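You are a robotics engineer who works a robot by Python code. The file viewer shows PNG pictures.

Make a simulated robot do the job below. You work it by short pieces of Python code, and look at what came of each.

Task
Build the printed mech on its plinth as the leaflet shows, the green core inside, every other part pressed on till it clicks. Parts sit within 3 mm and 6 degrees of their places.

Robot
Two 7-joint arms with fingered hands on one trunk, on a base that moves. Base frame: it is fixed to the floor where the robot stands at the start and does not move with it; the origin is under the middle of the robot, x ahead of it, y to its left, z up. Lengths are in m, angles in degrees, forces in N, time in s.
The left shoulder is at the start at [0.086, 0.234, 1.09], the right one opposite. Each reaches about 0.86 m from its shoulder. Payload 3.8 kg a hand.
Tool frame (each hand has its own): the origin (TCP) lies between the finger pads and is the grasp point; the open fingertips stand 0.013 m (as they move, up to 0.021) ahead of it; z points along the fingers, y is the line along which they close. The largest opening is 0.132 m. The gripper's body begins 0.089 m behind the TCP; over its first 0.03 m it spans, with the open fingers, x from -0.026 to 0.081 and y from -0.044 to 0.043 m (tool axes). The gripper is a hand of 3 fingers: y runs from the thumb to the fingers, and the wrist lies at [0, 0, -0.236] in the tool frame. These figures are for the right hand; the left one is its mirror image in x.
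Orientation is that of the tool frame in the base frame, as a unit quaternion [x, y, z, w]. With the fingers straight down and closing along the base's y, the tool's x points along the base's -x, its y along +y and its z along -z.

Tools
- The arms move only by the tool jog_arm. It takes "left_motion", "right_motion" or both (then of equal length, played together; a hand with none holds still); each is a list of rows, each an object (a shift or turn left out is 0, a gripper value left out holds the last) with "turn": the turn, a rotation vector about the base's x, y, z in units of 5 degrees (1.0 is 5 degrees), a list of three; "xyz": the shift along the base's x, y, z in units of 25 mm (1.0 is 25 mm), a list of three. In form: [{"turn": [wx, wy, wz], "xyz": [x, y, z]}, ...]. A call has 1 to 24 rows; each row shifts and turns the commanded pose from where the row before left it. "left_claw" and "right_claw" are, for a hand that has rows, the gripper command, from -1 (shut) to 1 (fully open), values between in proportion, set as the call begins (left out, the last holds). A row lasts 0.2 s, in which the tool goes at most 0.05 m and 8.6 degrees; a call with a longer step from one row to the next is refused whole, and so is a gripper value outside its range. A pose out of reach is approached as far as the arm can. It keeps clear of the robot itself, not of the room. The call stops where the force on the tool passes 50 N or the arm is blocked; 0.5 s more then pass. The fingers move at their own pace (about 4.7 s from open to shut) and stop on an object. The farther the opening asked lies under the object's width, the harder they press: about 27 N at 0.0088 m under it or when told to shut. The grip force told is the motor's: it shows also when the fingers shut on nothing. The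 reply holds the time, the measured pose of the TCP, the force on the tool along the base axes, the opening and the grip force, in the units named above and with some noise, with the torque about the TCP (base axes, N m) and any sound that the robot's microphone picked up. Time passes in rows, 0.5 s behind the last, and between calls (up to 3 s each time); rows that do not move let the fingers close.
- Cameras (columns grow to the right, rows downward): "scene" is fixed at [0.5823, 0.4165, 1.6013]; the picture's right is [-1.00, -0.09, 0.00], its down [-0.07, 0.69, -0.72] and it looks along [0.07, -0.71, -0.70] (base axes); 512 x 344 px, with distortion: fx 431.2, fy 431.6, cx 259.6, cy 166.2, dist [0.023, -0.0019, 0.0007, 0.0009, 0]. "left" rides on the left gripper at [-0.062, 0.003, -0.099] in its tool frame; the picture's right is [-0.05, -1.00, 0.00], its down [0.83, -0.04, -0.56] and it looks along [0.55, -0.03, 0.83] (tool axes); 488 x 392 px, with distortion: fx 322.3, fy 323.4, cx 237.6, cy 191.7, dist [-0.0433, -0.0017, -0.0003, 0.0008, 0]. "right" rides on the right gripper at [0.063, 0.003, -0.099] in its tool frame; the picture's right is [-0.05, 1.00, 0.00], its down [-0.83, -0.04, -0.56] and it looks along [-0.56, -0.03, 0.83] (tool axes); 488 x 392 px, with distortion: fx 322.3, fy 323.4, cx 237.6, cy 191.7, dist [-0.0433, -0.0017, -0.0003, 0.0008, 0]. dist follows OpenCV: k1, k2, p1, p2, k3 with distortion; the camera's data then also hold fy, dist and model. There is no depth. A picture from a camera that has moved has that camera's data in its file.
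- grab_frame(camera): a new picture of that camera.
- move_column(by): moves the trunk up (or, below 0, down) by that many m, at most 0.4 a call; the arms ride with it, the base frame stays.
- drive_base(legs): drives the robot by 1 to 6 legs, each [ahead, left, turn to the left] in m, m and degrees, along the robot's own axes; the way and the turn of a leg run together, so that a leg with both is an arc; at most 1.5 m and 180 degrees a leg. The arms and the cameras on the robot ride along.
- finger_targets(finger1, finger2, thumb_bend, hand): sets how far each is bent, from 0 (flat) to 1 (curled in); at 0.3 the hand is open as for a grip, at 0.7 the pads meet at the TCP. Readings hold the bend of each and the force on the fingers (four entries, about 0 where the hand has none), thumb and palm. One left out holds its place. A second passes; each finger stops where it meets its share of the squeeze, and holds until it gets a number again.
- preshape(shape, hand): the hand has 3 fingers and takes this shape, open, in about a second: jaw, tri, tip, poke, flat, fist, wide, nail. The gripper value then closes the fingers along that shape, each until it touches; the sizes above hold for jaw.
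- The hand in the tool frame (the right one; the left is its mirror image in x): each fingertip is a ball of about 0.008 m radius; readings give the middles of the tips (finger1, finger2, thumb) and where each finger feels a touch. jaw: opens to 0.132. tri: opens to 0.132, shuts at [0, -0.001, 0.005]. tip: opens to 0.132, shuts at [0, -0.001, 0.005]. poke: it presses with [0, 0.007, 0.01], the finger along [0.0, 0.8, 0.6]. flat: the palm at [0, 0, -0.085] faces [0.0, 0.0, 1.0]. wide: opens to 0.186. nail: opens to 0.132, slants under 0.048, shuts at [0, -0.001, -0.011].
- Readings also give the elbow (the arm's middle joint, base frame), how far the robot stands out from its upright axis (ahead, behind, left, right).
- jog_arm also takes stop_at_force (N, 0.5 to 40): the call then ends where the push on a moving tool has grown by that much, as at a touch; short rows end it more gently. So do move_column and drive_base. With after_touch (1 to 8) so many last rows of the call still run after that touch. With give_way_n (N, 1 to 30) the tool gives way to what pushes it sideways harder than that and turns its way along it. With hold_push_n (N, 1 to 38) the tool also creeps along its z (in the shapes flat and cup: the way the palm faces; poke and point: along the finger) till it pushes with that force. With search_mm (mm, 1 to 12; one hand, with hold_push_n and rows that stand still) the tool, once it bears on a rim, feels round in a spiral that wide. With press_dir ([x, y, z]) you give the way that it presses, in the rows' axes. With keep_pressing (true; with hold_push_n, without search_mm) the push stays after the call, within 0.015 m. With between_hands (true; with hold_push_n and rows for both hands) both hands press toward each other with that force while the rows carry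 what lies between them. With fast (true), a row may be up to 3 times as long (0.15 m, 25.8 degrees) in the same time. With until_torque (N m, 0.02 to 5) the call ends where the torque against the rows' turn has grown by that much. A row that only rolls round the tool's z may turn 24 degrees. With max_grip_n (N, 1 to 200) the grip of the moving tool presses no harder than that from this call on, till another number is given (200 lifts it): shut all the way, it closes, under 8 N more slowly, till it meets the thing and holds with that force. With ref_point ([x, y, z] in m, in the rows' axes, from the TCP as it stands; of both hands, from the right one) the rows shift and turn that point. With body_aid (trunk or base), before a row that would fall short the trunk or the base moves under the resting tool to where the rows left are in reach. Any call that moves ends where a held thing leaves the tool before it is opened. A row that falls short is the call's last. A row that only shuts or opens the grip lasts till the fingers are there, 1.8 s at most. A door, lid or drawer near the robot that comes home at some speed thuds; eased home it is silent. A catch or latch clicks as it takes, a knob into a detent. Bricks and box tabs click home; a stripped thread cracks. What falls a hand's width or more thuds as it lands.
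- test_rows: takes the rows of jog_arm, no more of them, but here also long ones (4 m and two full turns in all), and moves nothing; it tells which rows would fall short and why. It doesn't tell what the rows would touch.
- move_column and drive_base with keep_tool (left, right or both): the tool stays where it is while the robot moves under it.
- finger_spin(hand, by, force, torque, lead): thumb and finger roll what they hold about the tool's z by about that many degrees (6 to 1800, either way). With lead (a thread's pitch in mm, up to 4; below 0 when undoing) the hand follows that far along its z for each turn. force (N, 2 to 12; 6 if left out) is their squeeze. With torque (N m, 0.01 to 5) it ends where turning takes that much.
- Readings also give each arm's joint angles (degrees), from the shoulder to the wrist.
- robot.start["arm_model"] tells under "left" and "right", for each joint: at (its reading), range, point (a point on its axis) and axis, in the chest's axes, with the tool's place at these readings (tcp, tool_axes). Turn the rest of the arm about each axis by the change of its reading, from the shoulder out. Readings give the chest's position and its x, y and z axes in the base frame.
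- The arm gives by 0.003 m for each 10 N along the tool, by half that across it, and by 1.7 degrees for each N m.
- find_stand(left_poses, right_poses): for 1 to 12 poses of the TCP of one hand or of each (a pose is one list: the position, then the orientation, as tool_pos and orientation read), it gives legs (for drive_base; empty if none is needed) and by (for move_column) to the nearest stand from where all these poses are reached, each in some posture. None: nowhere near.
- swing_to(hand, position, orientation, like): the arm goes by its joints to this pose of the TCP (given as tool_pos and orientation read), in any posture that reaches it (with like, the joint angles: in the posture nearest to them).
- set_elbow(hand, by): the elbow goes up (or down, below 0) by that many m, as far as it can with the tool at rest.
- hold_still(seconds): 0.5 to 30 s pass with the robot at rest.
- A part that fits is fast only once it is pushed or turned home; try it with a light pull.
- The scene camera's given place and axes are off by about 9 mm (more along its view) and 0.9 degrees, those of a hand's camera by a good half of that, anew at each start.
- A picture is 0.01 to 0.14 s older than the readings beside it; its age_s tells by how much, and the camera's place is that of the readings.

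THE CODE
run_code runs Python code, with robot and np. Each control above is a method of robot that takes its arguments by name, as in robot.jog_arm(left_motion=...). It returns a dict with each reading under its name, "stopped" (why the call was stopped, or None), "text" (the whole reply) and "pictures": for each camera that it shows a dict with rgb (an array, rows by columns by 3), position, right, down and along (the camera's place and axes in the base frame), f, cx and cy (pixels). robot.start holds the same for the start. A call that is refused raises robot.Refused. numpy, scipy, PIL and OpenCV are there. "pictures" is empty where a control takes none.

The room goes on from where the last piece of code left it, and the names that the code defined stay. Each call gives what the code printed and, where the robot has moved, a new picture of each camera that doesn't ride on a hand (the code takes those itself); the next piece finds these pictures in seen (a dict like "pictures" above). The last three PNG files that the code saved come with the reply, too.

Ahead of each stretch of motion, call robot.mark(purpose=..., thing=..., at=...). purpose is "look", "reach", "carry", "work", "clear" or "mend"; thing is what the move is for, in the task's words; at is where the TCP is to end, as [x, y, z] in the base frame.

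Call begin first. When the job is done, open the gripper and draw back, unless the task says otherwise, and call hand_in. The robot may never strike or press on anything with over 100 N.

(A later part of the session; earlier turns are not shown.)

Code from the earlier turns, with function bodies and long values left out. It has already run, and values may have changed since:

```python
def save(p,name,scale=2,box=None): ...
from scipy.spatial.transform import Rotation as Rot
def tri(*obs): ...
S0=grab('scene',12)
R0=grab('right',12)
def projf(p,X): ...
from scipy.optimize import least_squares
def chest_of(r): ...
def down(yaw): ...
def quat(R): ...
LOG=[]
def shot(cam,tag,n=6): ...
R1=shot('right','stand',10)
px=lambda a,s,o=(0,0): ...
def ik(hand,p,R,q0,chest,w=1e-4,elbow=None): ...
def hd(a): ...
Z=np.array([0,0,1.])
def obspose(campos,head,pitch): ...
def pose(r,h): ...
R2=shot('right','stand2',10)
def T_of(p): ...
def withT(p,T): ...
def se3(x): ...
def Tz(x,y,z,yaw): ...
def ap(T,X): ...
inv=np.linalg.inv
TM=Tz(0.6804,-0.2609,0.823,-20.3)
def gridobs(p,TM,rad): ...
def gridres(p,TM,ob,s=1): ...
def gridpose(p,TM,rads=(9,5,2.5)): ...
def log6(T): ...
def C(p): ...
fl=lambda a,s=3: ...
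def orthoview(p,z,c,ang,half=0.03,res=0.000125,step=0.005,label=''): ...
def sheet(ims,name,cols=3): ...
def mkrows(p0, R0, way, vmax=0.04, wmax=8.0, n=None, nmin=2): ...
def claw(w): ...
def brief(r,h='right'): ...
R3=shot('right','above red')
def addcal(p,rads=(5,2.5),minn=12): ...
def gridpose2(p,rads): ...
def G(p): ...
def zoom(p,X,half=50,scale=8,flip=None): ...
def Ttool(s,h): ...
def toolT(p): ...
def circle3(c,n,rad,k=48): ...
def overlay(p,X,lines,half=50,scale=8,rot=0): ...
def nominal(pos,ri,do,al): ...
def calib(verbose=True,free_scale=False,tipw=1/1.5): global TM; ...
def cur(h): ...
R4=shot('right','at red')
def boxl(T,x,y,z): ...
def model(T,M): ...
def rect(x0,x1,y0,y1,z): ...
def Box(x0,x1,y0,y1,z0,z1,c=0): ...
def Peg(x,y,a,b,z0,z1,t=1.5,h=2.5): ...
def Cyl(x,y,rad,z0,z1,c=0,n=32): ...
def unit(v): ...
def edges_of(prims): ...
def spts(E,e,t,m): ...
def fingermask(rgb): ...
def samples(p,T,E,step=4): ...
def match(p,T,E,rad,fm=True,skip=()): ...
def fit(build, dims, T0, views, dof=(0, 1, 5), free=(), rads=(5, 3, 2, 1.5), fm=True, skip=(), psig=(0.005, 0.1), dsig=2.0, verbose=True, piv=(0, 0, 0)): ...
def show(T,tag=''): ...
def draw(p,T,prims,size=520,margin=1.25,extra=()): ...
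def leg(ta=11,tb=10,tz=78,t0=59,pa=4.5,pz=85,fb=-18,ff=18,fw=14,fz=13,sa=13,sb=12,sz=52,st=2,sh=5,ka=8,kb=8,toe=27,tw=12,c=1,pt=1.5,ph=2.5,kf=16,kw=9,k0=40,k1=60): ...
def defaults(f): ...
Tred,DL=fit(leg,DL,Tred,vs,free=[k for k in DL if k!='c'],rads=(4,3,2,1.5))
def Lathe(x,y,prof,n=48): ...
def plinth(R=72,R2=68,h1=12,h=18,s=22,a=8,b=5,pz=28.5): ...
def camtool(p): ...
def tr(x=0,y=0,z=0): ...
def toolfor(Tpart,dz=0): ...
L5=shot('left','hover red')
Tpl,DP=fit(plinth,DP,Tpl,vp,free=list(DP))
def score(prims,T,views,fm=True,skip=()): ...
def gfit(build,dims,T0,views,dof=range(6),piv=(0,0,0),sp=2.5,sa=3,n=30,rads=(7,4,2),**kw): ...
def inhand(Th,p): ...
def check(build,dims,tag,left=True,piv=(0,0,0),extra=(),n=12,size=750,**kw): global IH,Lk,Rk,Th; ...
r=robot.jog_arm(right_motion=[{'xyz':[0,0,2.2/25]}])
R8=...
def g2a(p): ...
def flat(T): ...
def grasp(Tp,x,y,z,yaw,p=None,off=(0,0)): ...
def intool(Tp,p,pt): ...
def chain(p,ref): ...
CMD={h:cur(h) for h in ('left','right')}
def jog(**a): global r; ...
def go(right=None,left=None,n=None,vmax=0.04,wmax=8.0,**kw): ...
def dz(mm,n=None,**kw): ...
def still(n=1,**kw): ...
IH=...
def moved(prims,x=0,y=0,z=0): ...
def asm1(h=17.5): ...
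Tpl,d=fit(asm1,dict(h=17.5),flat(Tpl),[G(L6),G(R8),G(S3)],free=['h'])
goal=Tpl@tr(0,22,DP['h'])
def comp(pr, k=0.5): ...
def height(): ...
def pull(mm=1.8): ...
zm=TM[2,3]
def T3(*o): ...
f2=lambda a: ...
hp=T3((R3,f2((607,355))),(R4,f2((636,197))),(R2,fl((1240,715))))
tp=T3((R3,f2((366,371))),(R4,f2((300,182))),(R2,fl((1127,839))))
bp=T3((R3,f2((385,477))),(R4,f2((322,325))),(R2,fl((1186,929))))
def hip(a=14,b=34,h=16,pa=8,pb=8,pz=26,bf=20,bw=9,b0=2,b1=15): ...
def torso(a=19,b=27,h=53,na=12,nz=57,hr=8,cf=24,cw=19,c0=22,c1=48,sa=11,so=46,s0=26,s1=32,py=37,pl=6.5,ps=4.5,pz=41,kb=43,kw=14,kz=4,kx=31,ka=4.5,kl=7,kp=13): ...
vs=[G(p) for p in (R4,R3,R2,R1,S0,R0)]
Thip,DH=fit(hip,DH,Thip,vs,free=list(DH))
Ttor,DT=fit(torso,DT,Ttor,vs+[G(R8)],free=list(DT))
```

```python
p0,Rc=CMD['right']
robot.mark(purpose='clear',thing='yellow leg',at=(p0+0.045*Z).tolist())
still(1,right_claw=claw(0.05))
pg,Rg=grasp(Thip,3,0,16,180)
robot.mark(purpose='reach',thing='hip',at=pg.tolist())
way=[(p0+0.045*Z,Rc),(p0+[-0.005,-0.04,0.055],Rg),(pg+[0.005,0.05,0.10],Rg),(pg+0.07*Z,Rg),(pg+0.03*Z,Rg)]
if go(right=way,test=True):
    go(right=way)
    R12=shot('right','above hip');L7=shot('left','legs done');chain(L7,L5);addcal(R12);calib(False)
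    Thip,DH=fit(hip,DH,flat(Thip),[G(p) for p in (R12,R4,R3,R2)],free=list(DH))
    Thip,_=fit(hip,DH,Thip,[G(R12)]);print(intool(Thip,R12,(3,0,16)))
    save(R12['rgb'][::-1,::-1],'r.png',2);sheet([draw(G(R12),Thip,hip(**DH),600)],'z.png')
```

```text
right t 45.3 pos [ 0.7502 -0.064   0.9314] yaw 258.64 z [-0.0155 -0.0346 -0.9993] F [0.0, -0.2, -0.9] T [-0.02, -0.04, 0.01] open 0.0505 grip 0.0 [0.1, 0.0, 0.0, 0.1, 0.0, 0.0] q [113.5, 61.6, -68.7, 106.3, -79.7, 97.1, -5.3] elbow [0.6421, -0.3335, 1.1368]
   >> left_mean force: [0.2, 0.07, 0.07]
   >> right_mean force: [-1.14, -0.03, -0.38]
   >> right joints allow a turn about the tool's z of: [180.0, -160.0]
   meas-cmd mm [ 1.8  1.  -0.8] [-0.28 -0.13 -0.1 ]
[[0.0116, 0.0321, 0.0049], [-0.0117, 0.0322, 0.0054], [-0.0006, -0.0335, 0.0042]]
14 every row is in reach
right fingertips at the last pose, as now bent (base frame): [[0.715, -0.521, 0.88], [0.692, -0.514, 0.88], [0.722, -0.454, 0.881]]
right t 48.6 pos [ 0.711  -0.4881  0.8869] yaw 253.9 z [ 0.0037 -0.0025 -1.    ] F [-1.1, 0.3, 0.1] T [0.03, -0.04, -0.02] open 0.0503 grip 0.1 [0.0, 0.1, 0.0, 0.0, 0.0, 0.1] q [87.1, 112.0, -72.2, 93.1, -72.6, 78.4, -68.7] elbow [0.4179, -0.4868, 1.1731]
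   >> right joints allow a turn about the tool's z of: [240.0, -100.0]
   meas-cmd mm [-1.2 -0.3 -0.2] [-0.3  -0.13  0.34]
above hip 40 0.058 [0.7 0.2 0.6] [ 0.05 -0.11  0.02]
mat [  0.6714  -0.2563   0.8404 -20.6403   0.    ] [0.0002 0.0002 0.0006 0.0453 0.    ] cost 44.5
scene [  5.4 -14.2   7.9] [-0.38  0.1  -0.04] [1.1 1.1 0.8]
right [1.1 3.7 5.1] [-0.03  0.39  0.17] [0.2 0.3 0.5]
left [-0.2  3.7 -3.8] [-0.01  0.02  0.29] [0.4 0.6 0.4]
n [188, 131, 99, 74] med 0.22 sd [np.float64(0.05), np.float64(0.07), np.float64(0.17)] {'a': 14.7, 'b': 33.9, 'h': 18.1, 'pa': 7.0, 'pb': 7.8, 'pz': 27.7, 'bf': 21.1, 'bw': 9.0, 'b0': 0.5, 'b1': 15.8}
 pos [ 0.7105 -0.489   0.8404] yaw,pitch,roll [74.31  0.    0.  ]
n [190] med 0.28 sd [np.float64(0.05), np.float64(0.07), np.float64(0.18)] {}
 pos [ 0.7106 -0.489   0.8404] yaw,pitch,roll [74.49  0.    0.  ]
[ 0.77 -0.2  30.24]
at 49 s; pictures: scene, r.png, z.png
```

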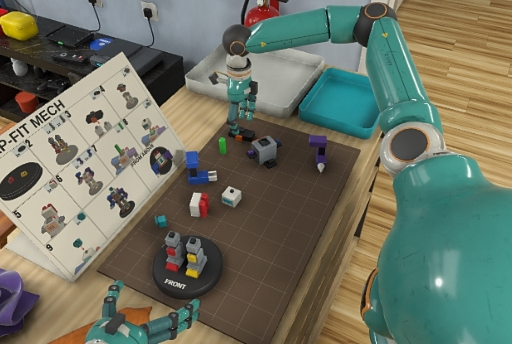

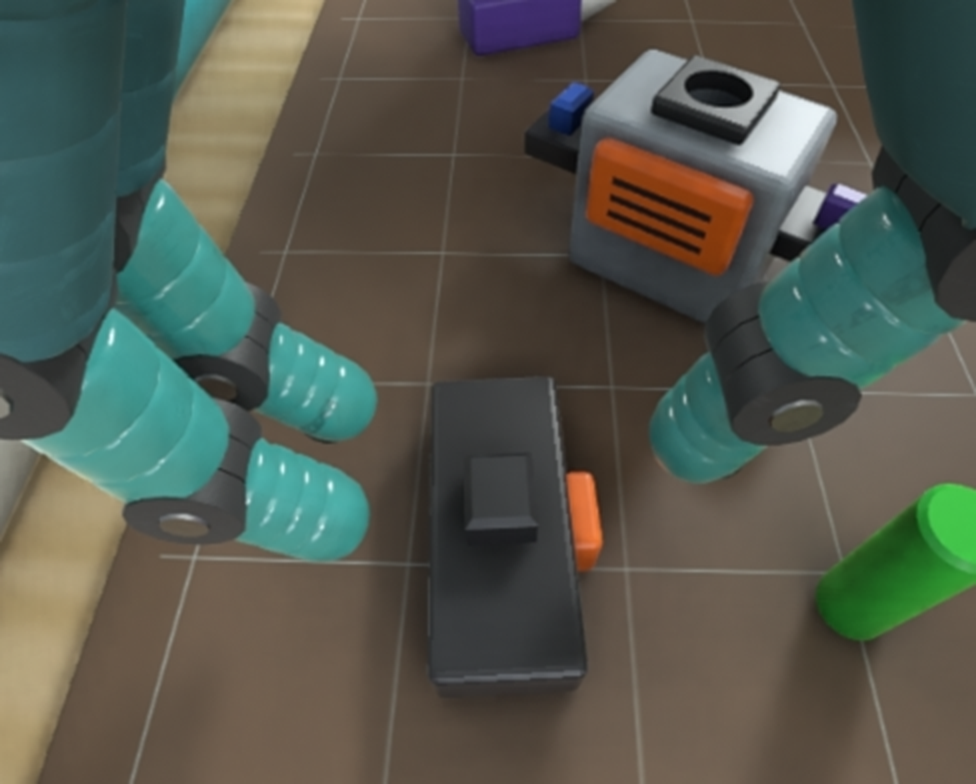

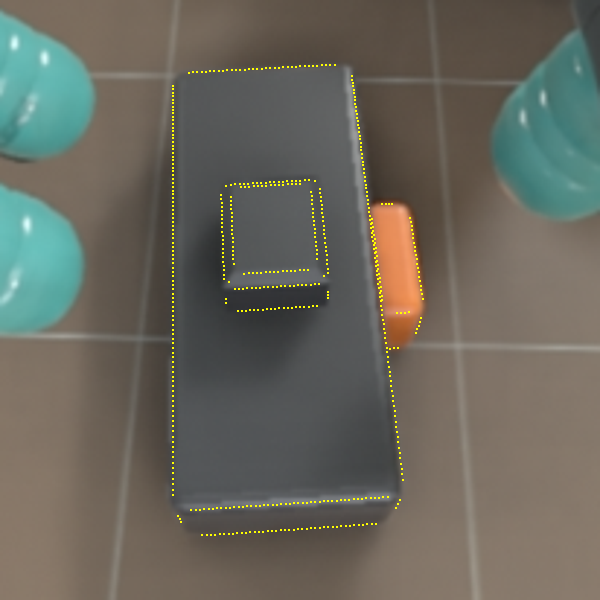

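```python
go(right=grasp(Thip,3.2,0,16,180,R12),n=6,stop_at_force=4)
R13=shot('right','at hip');addcal(R13);calib(False)
Thip,DH=fit(hip,DH,flat(Thip),[G(p) for p in (R13,R12,R4,R3,R2)],free=list(DH));e=intool(Thip,R13,(3,0,16));print(e)
if abs(e[2])<2:
    still(1,right_claw=claw(0.026),max_grip_n=25)
    R14=shot('right','grip hip');chain(R14,R13)
    Th=gfit(hip,DH,Thip,[G(R14)],piv=(0,0,10),sp=1,sa=2,n=20);IH=inhand(Th,R14)
    sheet([draw(G(R13),Thip,hip(**DH),700),draw(G(R14),Th,hip(**DH),700)],'z.png')
```

```text
right t 50.2 pos [ 0.7128 -0.4882  0.8555] yaw 254.37 z [ 0.0037 -0.0025 -1.    ] F [0.0, 0.2, 0.0] T [0.02, 0.0, 0.02] open 0.0503 grip 0.1 [0.0, 0.0, 0.0, 0.0, 0.0, 0.0] q [84.3, 110.5, -73.9, 93.2, -73.2, 73.8, -69.0] elbow [0.4232, -0.485, 1.1652]
   >> right joints allow a turn about the tool's z of: [240.0, -100.0]
   meas-cmd mm [2.5 1.  0.4] [-0.13 -0.26 -0.01]
at hip 23 0.065 [-1.4 -0.9  0.1] [-0.04 -0.04  0.04]
mat [  0.6716  -0.2563   0.8404 -20.6165   0.    ] [0.0002 0.0002 0.0006 0.0426 0.    ] cost 48.7
scene [  5.5 -14.2   7.8] [-0.38  0.08 -0.06] [1.1 1.1 0.8]
right [1.1 3.8 5.1] [-0.03  0.4   0.15] [0.2 0.3 0.5]
left [-0.3  3.7 -3.9] [-0.01  0.03  0.28] [0.4 0.6 0.4]
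n [237, 188, 129, 99, 75] med 0.22 sd [np.float64(0.03), np.float64(0.06), np.float64(0.11)] {'a': 14.7, 'b': 34.1, 'h': 17.7, 'pa': 7.0, 'pb': 7.8, 'pz': 27.9, 'bf': 21.0, 'bw': 8.8, 'b0': -0.5, 'b1': 16.0}
 pos [ 0.7107 -0.4889  0.8404] yaw,pitch,roll [74.43  0.    0.  ]
[-0.89  0.2  -0.01]
right t 51.3 pos [ 0.7127 -0.4882  0.855 ] yaw 254.37 z [ 0.0034 -0.0045 -1.    ] F [-0.9, 0.3, 1.1] T [-0.04, 0.01, 0.0] open 0.0332 grip 23.7 [11.0, 11.2, 0.0, 0.0, 22.1, 0.0] q [84.3, 110.5, -73.9, 93.2, -73.2, 73.7, -68.9] elbow [0.4232, -0.485, 1.1652]
   >> left_mean force: [-0.21, -0.26, -0.02]
   >> right_mean force: [0.15, -0.24, 0.23]
   >> right_touch: [[0.0123, 0.018, 0.0053], [-0.0108, 0.0175, 0.0042], [0.0002, -0.018, 0.003]]
   >> right joints allow a turn about the tool's z of: [240.0, -100.0]
   meas-cmd mm [ 2.5  1.  -0. ] [-0.17 -0.28 -0.03]
[[0.0118, 0.0241, 0.0046], [-0.012, 0.0232, 0.006], [-0.0001, -0.0232, 0.0034]]
scores [120, 119, 119, 119, 119, 119, 119, 119, 119, 119, 119, 119]
n [209] med 0.19 sd [np.float64(0.07), np.float64(0.12), np.float64(0.18), np.float64(0.16), np.float64(0.32), np.float64(0.13)] {}
 pos [ 0.7104 -0.4897  0.8403] yaw,pitch,roll [74.41 -0.12  0.04]
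at 51 s; pictures: scene, z.png
```

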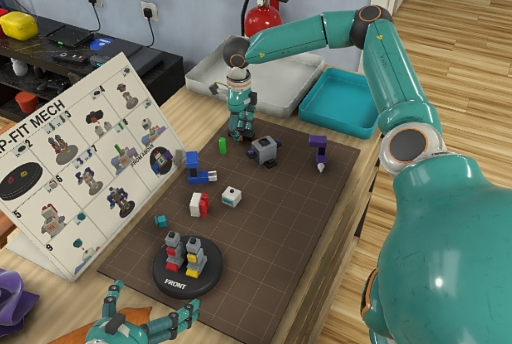

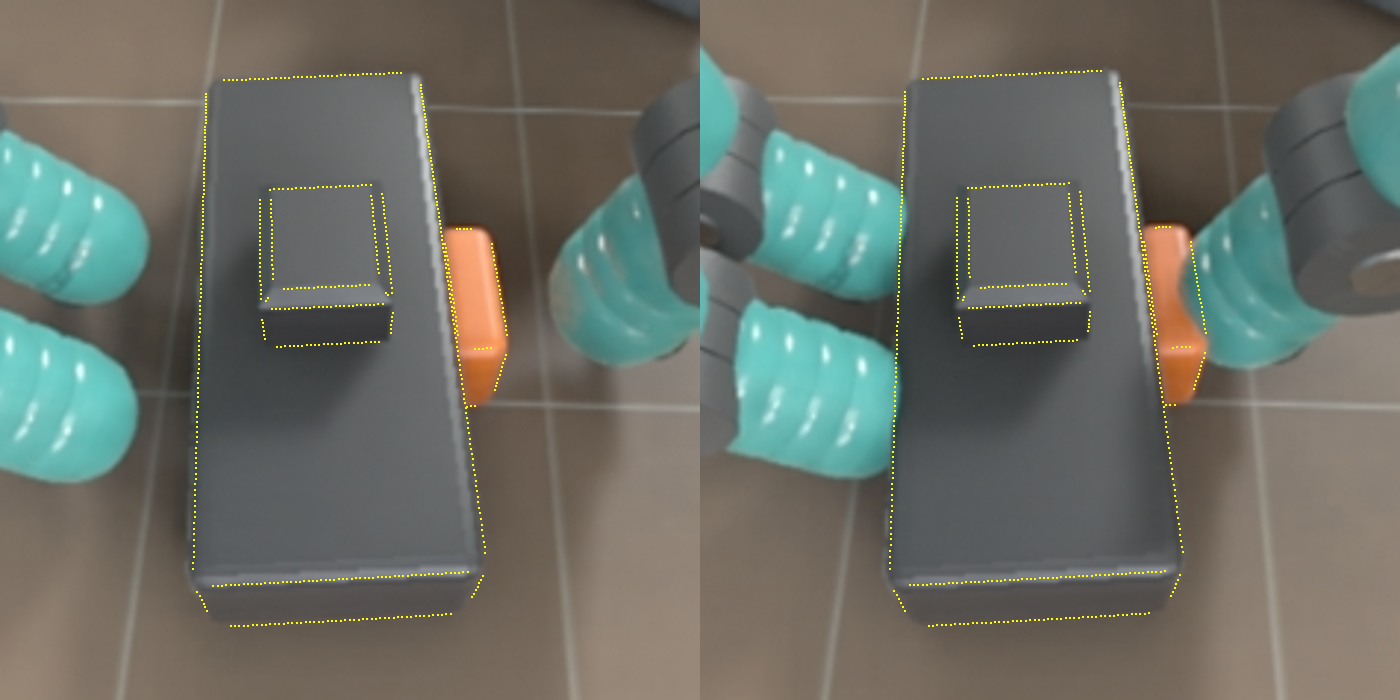

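```python
def asm2(h=18): return plinth(**DP)[:1]+moved(leg(**DL),0,-22,h)+moved(leg(**DL),0,22,h)
S4=shot('scene','legs');S4['Tbest']=S0['Tbest'];chain(L7,L5)
Ry=[p for p in LOG if p['tag']=='yellow over peg' and p['cam']=='right'][0];addcal(Ry,minn=8);calib(False)
Tpl,d=fit(asm2,dict(h=18),flat(Tpl),[G(L7),G(S4)],free=['h'])
Tpl2,_=fit(asm1,dict(h=18),flat(Tpl),[G(Ry),G(R8)])
Tpl[:3,3]=(Tpl[:3,3]+Tpl2[:3,3])/2
goal=Tpl@tr(0,0,96)
p0,Rc=CMD['right'];pe,Re=toolfor(goal,13)
robot.mark(purpose='carry',thing='hip',at=toolfor(goal)[0].tolist())
way=[(p0+0.065*Z,Rc),(p0+[0.005,0.05,0.115],Rc),(pe+[-0.005,-0.04,0.022],Re),(pe+0.012*Z,Re),(pe,Re)]
if go(right=way,test=True):
    go(right=way,vmax=0.035)
    check(hip,DH,'hip over pegs',piv=(0,0,10),extra=[(Tpl,asm2()[1:])],n=25)
    save(Rk['rgb'][::-1,::-1],'r.png',2)
```

```text
yellow over peg 33 0.071 [ 0.9 -0.8 -0.9] [-0.1  -0.03  0.09]
mat [  0.6715  -0.2562   0.8406 -20.6046   0.    ] [0.0002 0.0002 0.0006 0.0411 0.    ] cost 53.8
scene [  5.6 -14.3   7.6] [-0.38  0.07 -0.06] [1.1 1.1 0.8]
right [1.1 3.8 4.9] [-0.02  0.42  0.13] [0.2 0.3 0.5]
left [-0.5  3.9 -4. ] [-0.01  0.04  0.27] [0.4 0.6 0.4]
n [345, 253] med 0.34 sd [np.float64(0.11), np.float64(0.09), np.float64(0.43)] {'h': 18.3}
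 pos [ 0.768  -0.0694  0.8406] yaw,pitch,roll [76.51  0.    0.  ]
n [239, 136] med 0.2 sd [np.float64(0.04), np.float64(0.04), np.float64(0.12)] {}
 pos [ 0.7681 -0.07    0.8406] yaw,pitch,roll [76.35  0.    0.  ]
15 every row is in reach
right fingertips at the last pose, as now bent (base frame): [[0.778, -0.092, 0.959], [0.755, -0.086, 0.959], [0.777, -0.044, 0.96]]
right t 55.0 pos [ 0.771  -0.0645  0.9625] yaw 256.67 z [ 0.009  -0.0091 -0.9999] F [-0.1, 0.5, -0.5] T [0.0, -0.01, -0.02] open 0.0324 grip 19.7 [8.7, 8.6, 0.0, 0.1, 17.4, 0.0] q [116.5, 61.6, -67.3, 101.1, -78.5, 99.0, -7.3] elbow [0.6418, -0.3298, 1.149]
   >> right_touch: [[0.0121, 0.0176, 0.0048], [-0.0111, 0.0182, 0.0057], [0.0007, -0.0175, 0.0043]]
   >> right joints allow a turn about the tool's z of: [180.0, -160.0]
   meas-cmd mm [-1.   1.1 -2.2] [-0.29 -0.3   0.21]
scores [165, 156, 152, 149, 146, 146, 145, 144, 123, 120, 116, 116]
n [210, 82] med 0.25 sd [np.float64(0.05), np.float64(0.08), np.float64(0.14), np.float64(0.21), np.float64(0.28), np.float64(0.1)] {}
 pos [ 0.7687 -0.0668  0.947 ] yaw,pitch,roll [76.2  -0.48  0.44]
REL GOAL pos [0.003  0.     0.0104] yaw,pitch,roll [-0.31 -0.48  0.44]
at 55 s; pictures: scene, z.png, r.png
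```

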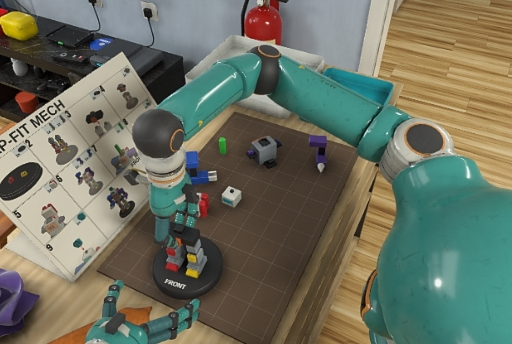

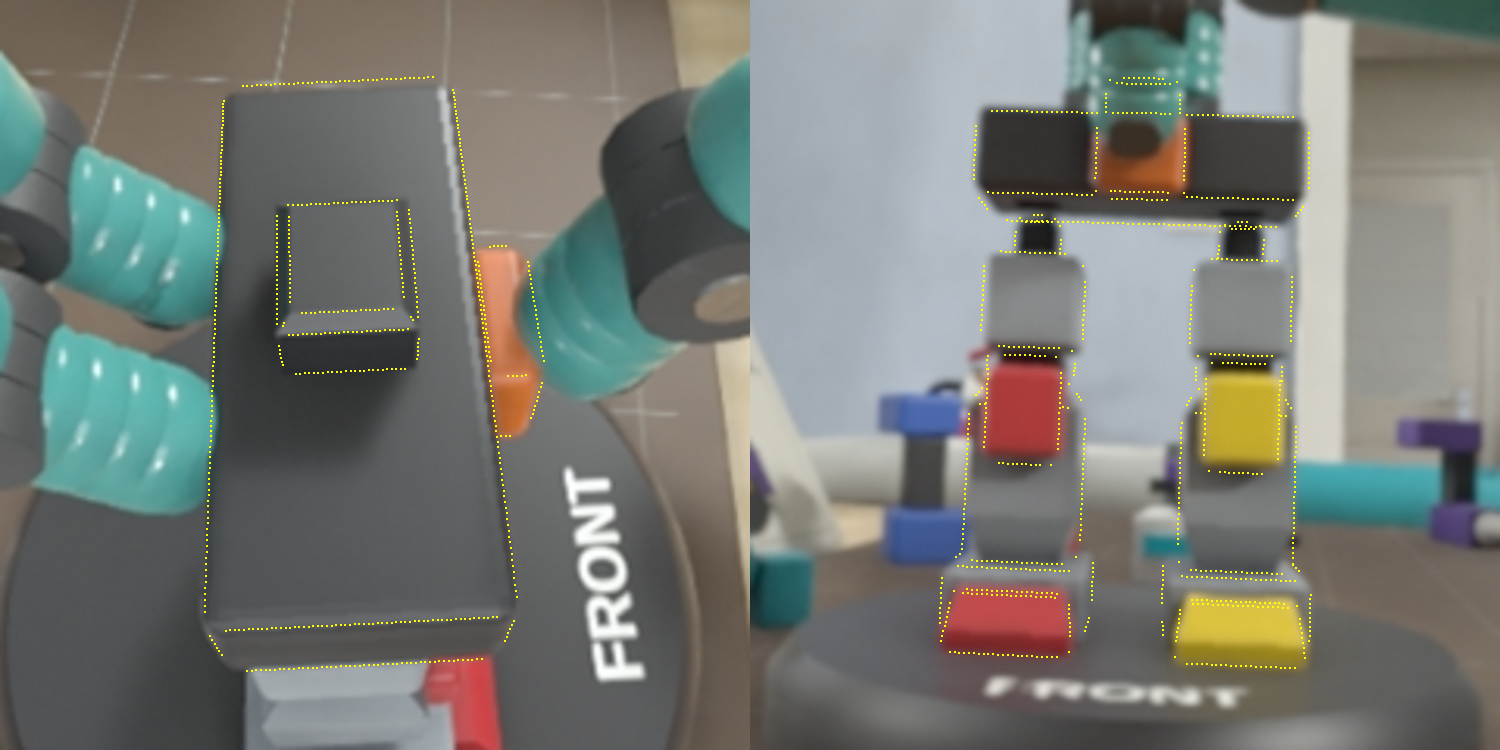

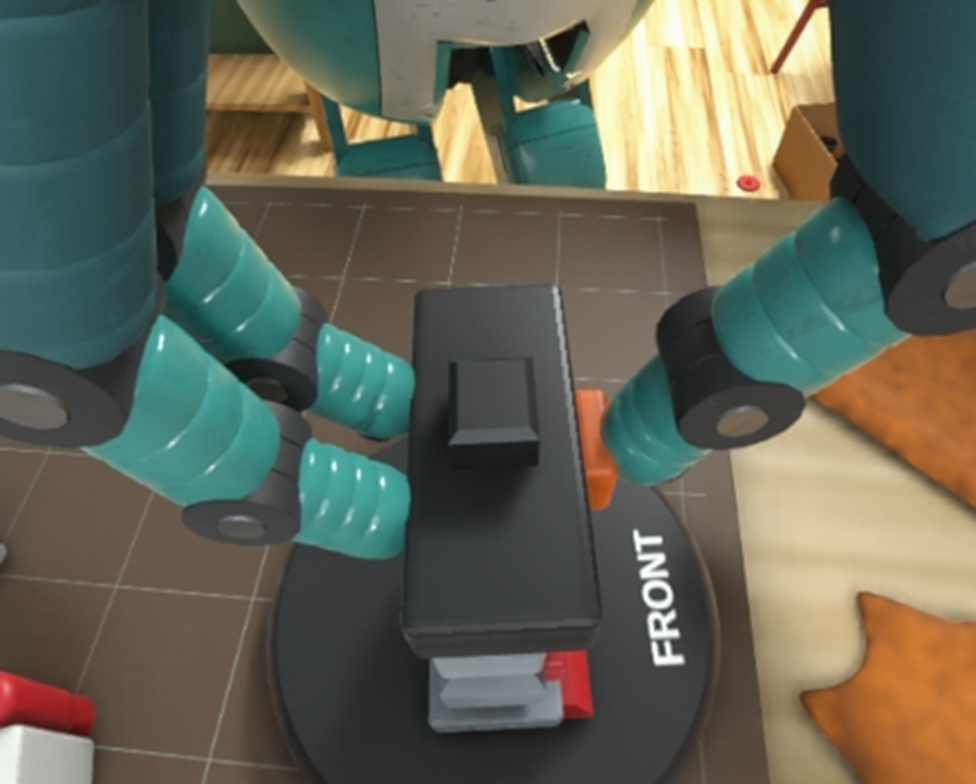

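```python
def xf(prims,T): return [(ap(T,V*1e-3)*1e3,c) for V,c in prims]
def localize(p,asm,held=(),rads=(5,3,2,1.5)):
    prims=list(asm)+list(held);E=edges_of(prims);skip=list(range(len(asm),len(prims)));T0=T_of(C(p));x=np.zeros(6);sg=np.repeat((0.001,0.0015),3)
    for rad in rads:
        q=withT(p,T0@se3(x*sg));M=match(q,Tpl,E,rad,True,skip);ob=gridobs(q,TM,max(rad,2.5)) if p['cam']=='right' else []
        def res(x):
            q=withT(p,T0@se3(x*sg));e=[((projf(q,ap(Tpl,spts(E,*M[:3])*1e-3))-M[4])*M[5]).sum(1)*M[3],x*0.7]
            if len(ob): e.append(gridres(q,TM,ob))
            return np.concatenate(e)
        s=least_squares(res,x,loss='cauchy',f_scale=0.5,max_nfev=15);x=s.x
    p['Tbest']=T0@se3(x*sg);print(' loc',p['cam'],len(M[0]),len(ob),np.median(abs(s.fun)).round(2),((p['Tbest'][:3,3]-T0[:3,3])*1e3).round(1),np.degrees(x[3:]*sg[3:]).round(2))
def check(build,dims,tag,left=True,piv=(0,0,0),n=12,size=750,new=True,sp=1.5,sa=2,**kw):
    global IH,Rk,Lk,Th
    if new: Rk=shot('right',tag,4);Lk=shot('left',tag,4)
    prims=build(**dims);held=xf(prims,inv(Tpl)@toolT(Rk)@IH)
    for p in (Rk,Lk): localize(p,ASM,held)
    Th=gfit(build,dims,toolT(Rk)@IH,[G(Rk)],piv=piv,sp=sp,sa=sa,n=n,rads=(5,3,2),**kw);show(inv(goal)@Th,'right only')
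    if left: Th,_=fit(build,dims,Th,[G(Rk),G(Lk)],dof=range(6),piv=piv,rads=(3,2,1.5),verbose=False,**kw)
    IH=inhand(Th,Rk);show(inv(goal)@Th,'REL GOAL')
    al=ASM[1:]+xf(prims,inv(Tpl)@Th)
    sheet([draw(G(Rk),Tpl,al,size,1.05),draw(G(Lk),Tpl,al,size,1.05)],'z.png')
ASM=asm2()
check(hip,DH,'',piv=(0,0,10),new=False)
```

```text
loc right 198 34 0.22 [0.6 0.4 1.1] [ 0.03  0.03 -0.1 ]
 loc left 363 0 0.34 [ 0.1  0.6 -0.2] [ 0.   -0.01 -0.08]
scores [133, 132, 132, 132, 128, 119, 112, 97, 89, 84, 70, 48]
n [200] med 0.25 sd [np.float64(0.06), np.float64(0.08), np.float64(0.15), np.float64(0.17), np.float64(0.29), np.float64(0.14)] {}
 pos [ 0.7685 -0.0676  0.9477] yaw,pitch,roll [76.42  1.23 -0.45]
right only pos [0.0021 0.0001 0.0111] yaw,pitch,roll [-0.09  1.23 -0.45]
REL GOAL pos [ 0.0021 -0.      0.0112] yaw,pitch,roll [-0.06  1.38 -0.43]
at 55 s; pictures: z.png
```

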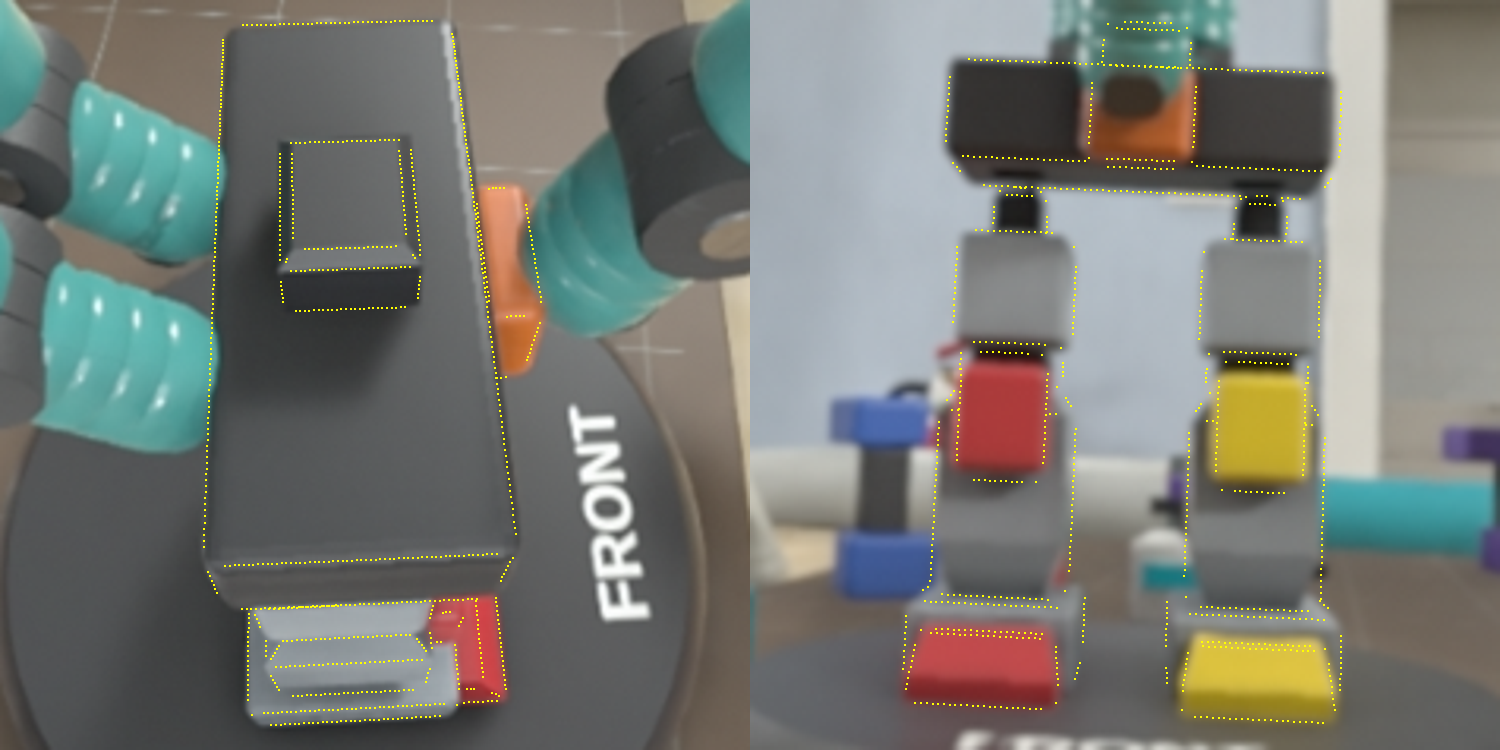

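```python
def seat(top,bottom=-1,k=0.5,force=5,nl=2):
    a=comp(toolfor(goal,top),k);b=comp(toolfor(goal,bottom),k)
    rows=mkrows(*CMD['right'],[a],n=nl)+mkrows(*a,[b],n=int((top-bottom)/1.8)+1)
    jog(right_motion=rows,stop_at_force=force);print('height',round(height(),1))
IH=IH@se3([0,0,0,0,np.radians(-0.7),0])
robot.mark(purpose='work',thing='hip',at=toolfor(goal)[0].tolist())
seat(11.5)
if height()<4: dz(-6,stop_at_force=20)
check(hip,DH,'hip pressed',piv=(0,0,10))
```

```text
right t 57.0 pos [ 0.7704 -0.0668  0.9519] yaw 256.67 z [ 0.0079 -0.0009 -1.    ] F [0.0, -1.2, 3.8] T [-0.06, 0.05, 0.01] open 0.0324 grip 19.7 [9.3, 9.4, 0.1, 0.0, 17.1, 0.1] q [115.0, 62.3, -67.3, 102.2, -79.3, 97.6, -7.4] elbow [0.638, -0.3325, 1.1428]
   >> right_touch: [[0.0127, 0.0181, 0.0049], [-0.0107, 0.018, 0.0049], [0.0, -0.0183, 0.003]]
   >> right joints allow a turn about the tool's z of: [180.0, -160.0]
   meas-cmd mm [-0.8 -0.8  1.4] [-0.5  -0.43  0.23]
height 0.4
right t 58.5 pos [ 0.7707 -0.068   0.9511] yaw 256.68 z [ 0.0141  0.0004 -0.9999] F [-2.1, -3.1, 16.2] T [-0.05, 0.01, 0.0] open 0.0327 grip 20.8 [11.2, 11.3, 0.1, 0.0, 18.9, 0.0] q [114.6, 62.3, -67.3, 102.4, -79.7, 97.3, -7.3] elbow [0.6383, -0.337, 1.143]
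   >> right_touch: [[0.0118, 0.0176, 0.0051], [-0.0107, 0.0173, 0.0042], [-0.0009, -0.0186, 0.0028]]
   >> right joints allow a turn about the tool's z of: [180.0, -160.0]
   >> heard: snap
   meas-cmd mm [-0.3  0.8  6. ] [-0.29 -0.73  0.09]
 loc right 210 37 0.21 [ 0.2 -0.   0.3] [-0.04  0.03 -0.06]
 loc left 323 0 0.29 [ 0.4  0.7 -1.2] [ 0.06 -0.   -0.17]
scores [133, 133, 133, 132, 129, 128, 127, 120, 114, 107, 104, 81]
n [199] med 0.24 sd [np.float64(0.06), np.float64(0.08), np.float64(0.16), np.float64(0.19), np.float64(0.28), np.float64(0.12)] {}
 pos [ 0.7674 -0.0703  0.9361] yaw,pitch,roll [76.51  1.47  0.25]
right only pos [-0.0007  0.0005 -0.0005] yaw,pitch,roll [-0.    1.47  0.25]
REL GOAL pos [-0.0007  0.0004 -0.0003] yaw,pitch,roll [-0.    1.46  0.27]
at 59 s; pictures: scene, z.png
```

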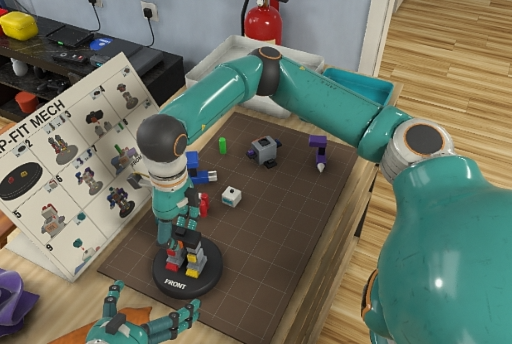

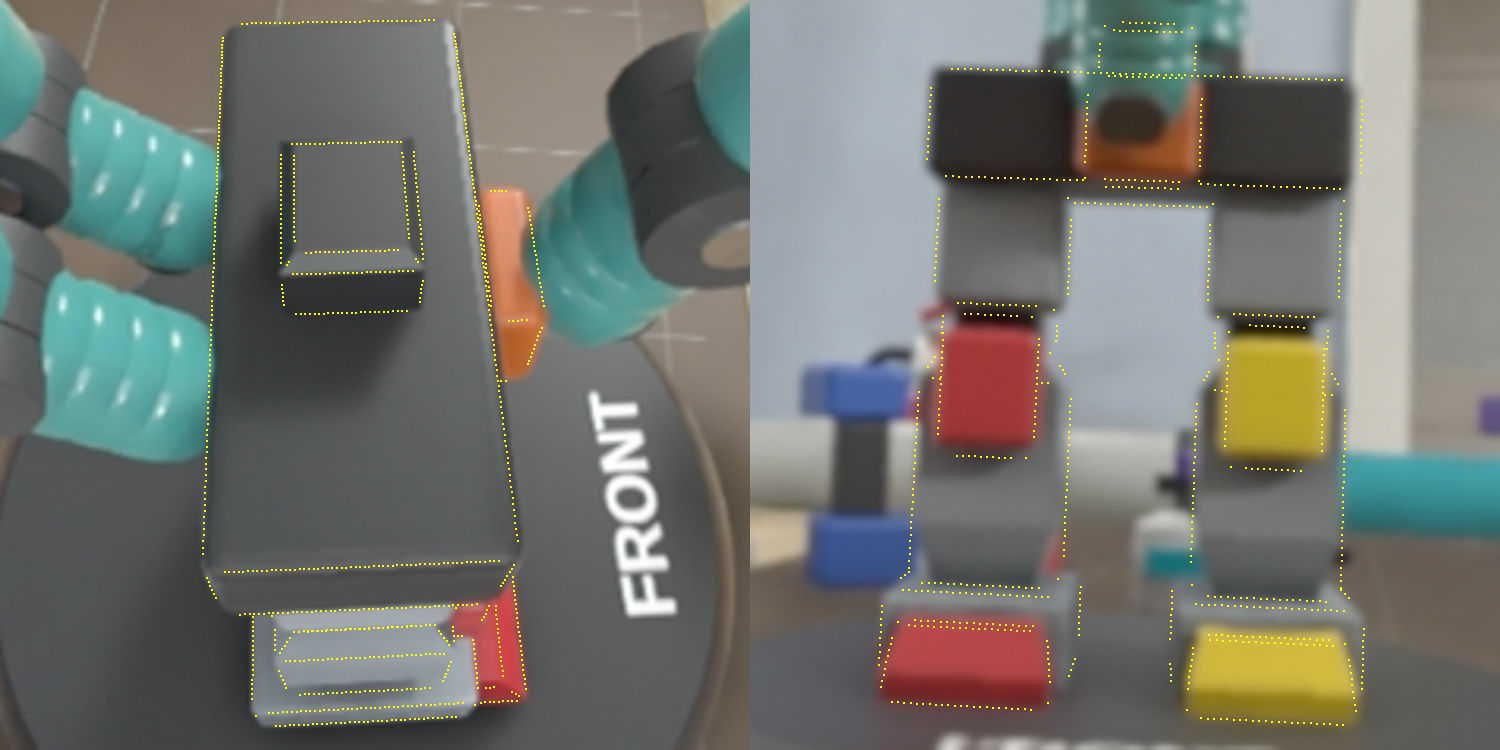

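```python
pull(3.2)
ok=r['right_wrist_force'][2]<-1.2 and height()<1.8;print(height(),ok)
def leave(thing,w,up=0.04):
    robot.mark(purpose='clear',thing=thing,at=(CMD['right'][0]+up*Z).tolist());still(1,right_claw=claw(w))
def to_torso():
    global R15,L8,Ttor,DT
    leave('hip',0.06);p0,Rc=CMD['right']
    pg,Rg=grasp(flat(Ttor),3,0,43,180)
    robot.mark(purpose='reach',thing='torso',at=pg.tolist())
    way=[(p0+0.04*Z,Rc),(p0+[-0.02,-0.06,0.045],down(235)),(pg+[0.01,0.03,0.07],down(135)),(pg+0.04*Z,Rg)]
    if go(right=way,test=True):
        go(right=way)
        R15=shot('right','above torso');L8=shot('left','hip done');addcal(R15);calib(False)
        Ttor,DT=fit(torso,DT,flat(Ttor),[G(p) for p in (R15,R12,R13,R4,R3,R2)],free=list(DT))
        print(intool(Ttor,R15,(3,0,43)))
        save(L8['rgb'][::-1,::-1],'l.png',2);sheet([draw(G(p),Ttor,torso(**DT),700) for p in (R15,R12)],'z.png')
if ok: to_torso()
```

```text
right t 59.4 pos [ 0.7705 -0.0676  0.9524] yaw 256.79 z [ 0.0079 -0.0009 -1.    ] F [-0.6, -2.6, -4.0] T [-0.04, 0.02, 0.03] open 0.0326 grip 21.4 [9.6, 9.4, 0.0, 0.0, 17.0, 0.0] q [115.0, 62.2, -67.2, 102.2, -79.3, 97.8, -7.2] elbow [0.6398, -0.3325, 1.1421]
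   >> right_touch: [[0.0122, 0.0182, 0.005], [-0.011, 0.018, 0.0044], [-0.0003, -0.0176, 0.0044]]
   >> right joints allow a turn about the tool's z of: [180.0, -160.0]
   meas-cmd mm [ 0.5 -0.4 -2.2] [-0.47 -0.4   0.11]
0.7016226440247318 True
right t 60.8 pos [ 0.7716 -0.0679  0.954 ] yaw 256.79 z [ 0.0102  0.0008 -0.9999] F [-0.6, 0.3, 0.3] T [-0.03, 0.0, 0.01] open 0.059 grip 0.1 [0.0, 0.1, 0.1, 0.1, 0.0, 0.0] q [115.0, 62.3, -67.1, 102.2, -79.2, 97.8, -7.3] elbow [0.6385, -0.3342, 1.1412]
   >> left_mean force: [-0.11, -0.15, -0.09]
   >> right_mean force: [0.0, -0.59, -0.99]
   >> right joints allow a turn about the tool's z of: [180.0, -160.0]
   meas-cmd mm [-0.4  0.8  0.7] [-0.33 -0.36  0.09]
[[0.012, 0.0372, 0.0051], [-0.0123, 0.0369, 0.0052], [0.0002, -0.0387, 0.0039]]
19 every row is in reach
right fingertips at the last pose, as now bent (base frame): [[0.614, -0.391, 0.917], [0.633, -0.376, 0.917], [0.67, -0.444, 0.918]]
right t 65.0 pos [ 0.6454 -0.413   0.9215] yaw 127.3 z [-0.0032  0.0031 -1.    ] F [-0.4, -0.8, -0.3] T [0.04, 0.0, 0.0] open 0.0593 grip 0.1 [0.1, 0.0, 0.0, 0.0, 0.0, 0.0] q [102.6, 122.5, -79.1, 116.3, -72.5, 82.8, 72.3] elbow [0.3575, -0.4861, 1.1863]
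   >> right joints allow a turn about the tool's z of: [100.0, -240.0]
   meas-cmd mm [ 1.7  1.  -1.3] [0.15 0.28 0.15]
above torso 54 0.034 [-0.1  0.3  0.4] [ 0.01 -0.04 -0.06]
mat [  0.6715  -0.2562   0.8406 -20.6065   0.    ] [0.0001 0.0002 0.0006 0.0406 0.    ] cost 54.7
scene [  5.6 -14.3   7.7] [-0.38  0.07 -0.06] [1.1 1.1 0.8]
right [1.2 3.8 4.9] [-0.03  0.41  0.14] [0.2 0.3 0.5]
left [-0.5  3.9 -3.9] [-0.01  0.04  0.28] [0.4 0.6 0.4]
n [442, 311, 169, 242, 226, 222] med 0.19 sd [np.float64(0.03), np.float64(0.03), np.float64(0.06)] {'a': 18.9, 'b': 26.8, 'h': 51.8, 'na': 11.7, 'nz': 57.0, 'hr': 8.2, 'cf': 24.9, 'cw': 19.8, 'c0': 24.6, 'c1': 48.2, 'sa': 10.6, 'so': 47.9, 's0': 26.0, 's1': 34.1, 'py': 39.0, 'pl': 6.1, 'ps': 3.6, 'pz': 43.1, 'kb': 41.5, 'kw': 14.0, 'kz': 6.4, 'kx': 30.2, 'ka': 4.9, 'kl': 7.0, 'kp': 16.0}
 pos [ 0.6426 -0.4095  0.8406] yaw,pitch,roll [-52.57   0.     0.  ]
[ 1.81  0.2  39.11]
at 65 s; pictures: scene, l.png, z.png
```

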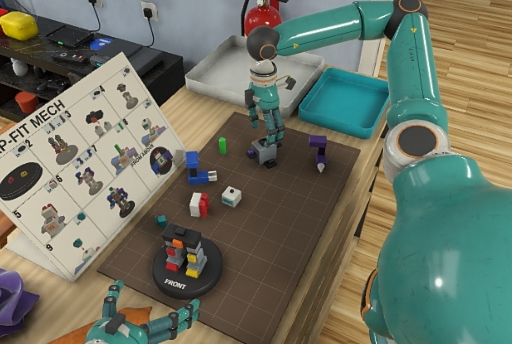

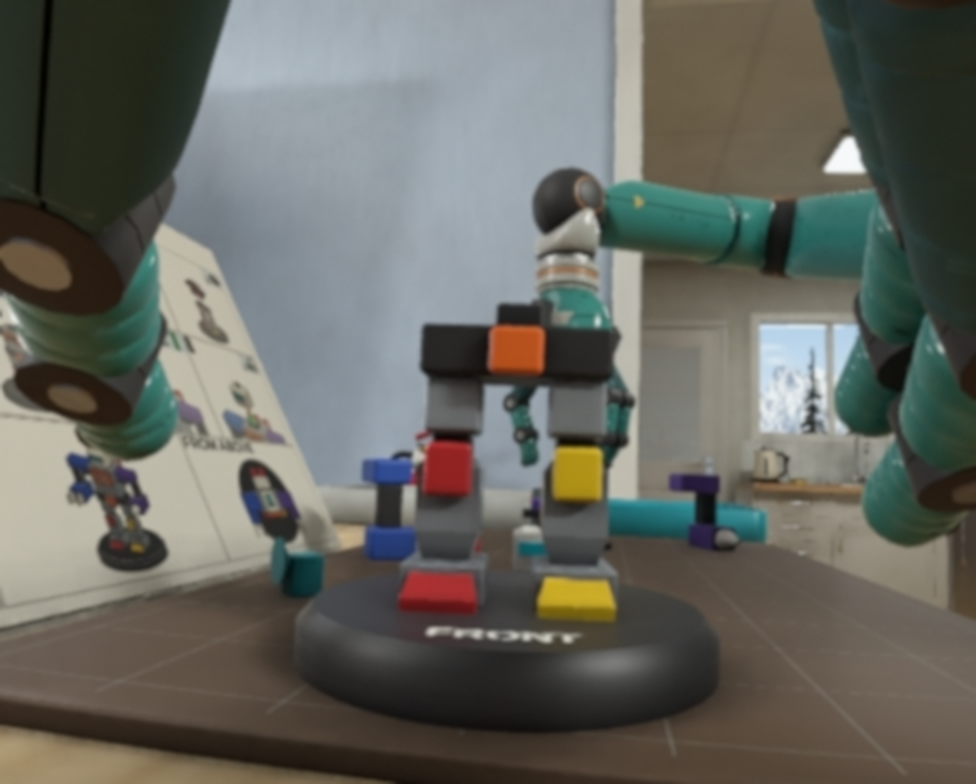

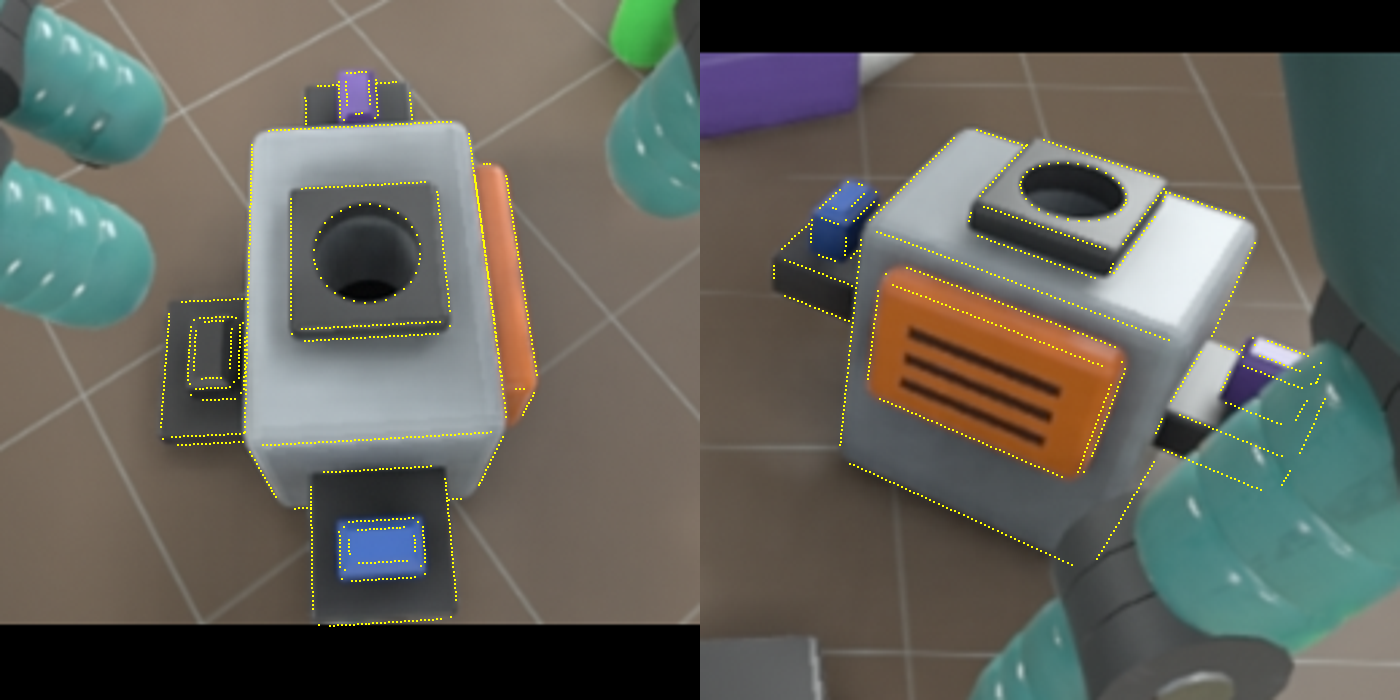

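```python
def pick(build,dims,Tp,g,yaw,ref,w,tag,F=25,off=(0,0),piv=None,n=5,slow=False,tol=2.5,**kw):
    global IH,Th,Ra,Rb
    extra=dict(stop_at_force=4) if slow else {}
    go(right=grasp(Tp,*g,yaw,ref,off),n=n,**extra)
    Ra=shot('right','at '+tag);addcal(Ra);calib(False)
    Tp,_=fit(build,dims,flat(Tp),[G(Ra)],**kw);e=intool(Tp,Ra,g);print('in tool',e)
    if abs(e).max()>tol: return False
    return close(build,dims,Tp,g,w,tag,F,**kw)
def close(build,dims,Tp,g,w,tag,F=25,**kw):
    global IH,Th,Rb
    still(1,right_claw=claw(w),max_grip_n=F)
    Rb=shot('right','grip '+tag);Rb['Tbest']=inv(g2a(Ra))@T_of(C(Rb))
    Th=gfit(build,dims,Tp,[G(Rb)],piv=g,sp=1,sa=2,n=20,**kw);IH=inhand(Th,Rb);show(inv(Tp)@Th,'moved by grip')
    sheet([draw(G(Ra),Tp,build(**dims),600),draw(G(Rb),Th,build(**dims),600)],'g.png')
    return r['right_finger forces'][4]>4
ASM=asm2()+moved(hip(**DH),0,0,96)
if pick(torso,DT,Ttor,(3,0,43),180,R15,0.034,'torso'):
    goal=Tpl@tr(0,0,114)
    p0,Rc=CMD['right'];pe,Re=toolfor(goal,15)
    robot.mark(purpose='carry',thing='torso',at=toolfor(goal)[0].tolist())
    way=[(p0+0.06*Z,Rc),(p0+[0.015,0.05,0.125],down(160)),(pe+[-0.01,-0.035,0.02],Re),(pe+0.012*Z,Re),(pe,Re)]
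    if go(right=way,test=True):
        go(right=way,vmax=0.035)
        check(torso,DT,'torso over peg',piv=(0,0,35),n=25)
```

```text
right t 66.4 pos [ 0.6453 -0.4129  0.881 ] yaw 127.56 z [-0.0032  0.0031 -1.    ] F [-0.3, -0.5, -0.1] T [-0.01, -0.04, 0.01] open 0.0593 grip 0.1 [0.1, 0.0, 0.1, 0.0, 0.1, 0.0] q [98.5, 121.3, -82.7, 117.4, -75.4, 75.3, 72.6] elbow [0.3673, -0.4859, 1.1882]
   >> right joints allow a turn about the tool's z of: [100.0, -240.0]
   meas-cmd mm [ 1.  -1.6 -3.2] [0.02 0.33 0.06]
at torso 36 0.061 [1.4 1.5 1.2] [-0.   -0.04 -0.01]
mat [  0.6715  -0.2563   0.8404 -20.6261   0.    ] [0.0001 0.0001 0.0006 0.0403 0.    ] cost 64.3
scene [  5.5 -14.2   7.9] [-0.38  0.09 -0.05] [1.1 1.1 0.8]
right [1.2 3.9 5.1] [-0.02  0.4   0.15] [0.2 0.3 0.5]
left [-0.3  3.7 -3.8] [-0.01  0.03  0.28] [0.4 0.6 0.3]
n [482] med 0.27 sd [np.float64(0.03), np.float64(0.02), np.float64(0.06)] {}
 pos [ 0.6424 -0.4096  0.8404] yaw,pitch,roll [-52.58   0.     0.  ]
in tool [ 1.58  1.9  -2.24]
right t 67.5 pos [ 0.6457 -0.4125  0.8808] yaw 127.56 z [-0.0032  0.0031 -1.    ] F [-0.7, -0.3, 0.9] T [-0.05, 0.02, 0.01] open 0.0402 grip 21.1 [10.6, 10.1, 0.1, 0.0, 20.8, 0.1] q [98.5, 121.2, -82.7, 117.4, -75.4, 75.3, 72.7] elbow [0.3662, -0.4852, 1.1848]
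   >> left_mean force: [0.06, 0.04, -0.03]
   >> right_mean force: [0.02, 0.11, 0.18]
   >> right_touch: [[0.0116, 0.023, 0.0058], [-0.0128, 0.0227, 0.005], [0.0003, -0.0206, 0.004]]
   >> right joints allow a turn about the tool's z of: [100.0, -240.0]
   meas-cmd mm [ 1.3 -1.2 -3.4] [0.02 0.32 0.06]
[[0.0119, 0.0281, 0.0048], [-0.0124, 0.0279, 0.0056], [0.0002, -0.0267, 0.0028]]
scores [290, 290, 290, 288, 288, 288, 288, 288, 288, 288, 288, 288]
n [428] med 0.25 sd [np.float64(0.03), np.float64(0.04), np.float64(0.08), np.float64(0.09), np.float64(0.13), np.float64(0.07)] {}
 pos [ 0.6428 -0.4099  0.8408] yaw,pitch,roll [-52.46  -0.27   0.13]
moved by grip pos [0.0005 0.0001 0.0004] yaw,pitch,roll [ 0.12 -0.27  0.13]
20 every row is in reach
right fingertips at the last pose, as now bent (base frame): [[0.776, -0.096, 1.003], [0.752, -0.091, 1.003], [0.777, -0.04, 1.004]]
right t 72.2 pos [ 0.7694 -0.066   1.0077] yaw 256.67 z [ 0.0068 -0.0109 -0.9999] F [-0.7, -0.3, -0.5] T [0.0, -0.01, 0.05] open 0.0401 grip 18.2 [8.1, 8.2, 0.0, 0.0, 16.2, 0.0] q [122.3, 62.1, -68.6, 98.3, -74.1, 101.6, -8.4] elbow [0.6334, -0.3199, 1.1776]
   >> right_touch: [[0.0115, 0.0221, 0.0048], [-0.0126, 0.0224, 0.004], [-0.0009, -0.0225, 0.0047]]
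   >> right joints allow a turn about the tool's z of: [180.0, -160.0]
   meas-cmd mm [-0.1  0.3 -0.5] [-0.1  -0.03  0.18]
 loc right 87 23 0.27 [-0.3  0.  -0.2] [ 0.14  0.   -0.07]
 loc left 412 0 0.39 [-0.2  2.1 -0.6] [ 0.03 -0.01 -0.14]
scores [289, 289, 288, 287, 286, 285, 215, 177, 165, 146, 144, 127]
n [441] med 0.24 sd [np.float64(0.06), np.float64(0.05), np.float64(0.08), np.float64(0.11), np.float64(0.23), np.float64(0.08)] {}
 pos [ 0.7701 -0.0696  0.9674] yaw,pitch,roll [76.65  0.1  -0.69]
right only pos [ 0.0006 -0.002   0.0128] yaw,pitch,roll [ 0.13  0.1  -0.69]
REL GOAL pos [ 0.0005 -0.0019  0.0127] yaw,pitch,roll [ 0.15  0.21 -0.6 ]
at 72 s; pictures: scene, g.png, z.png
```

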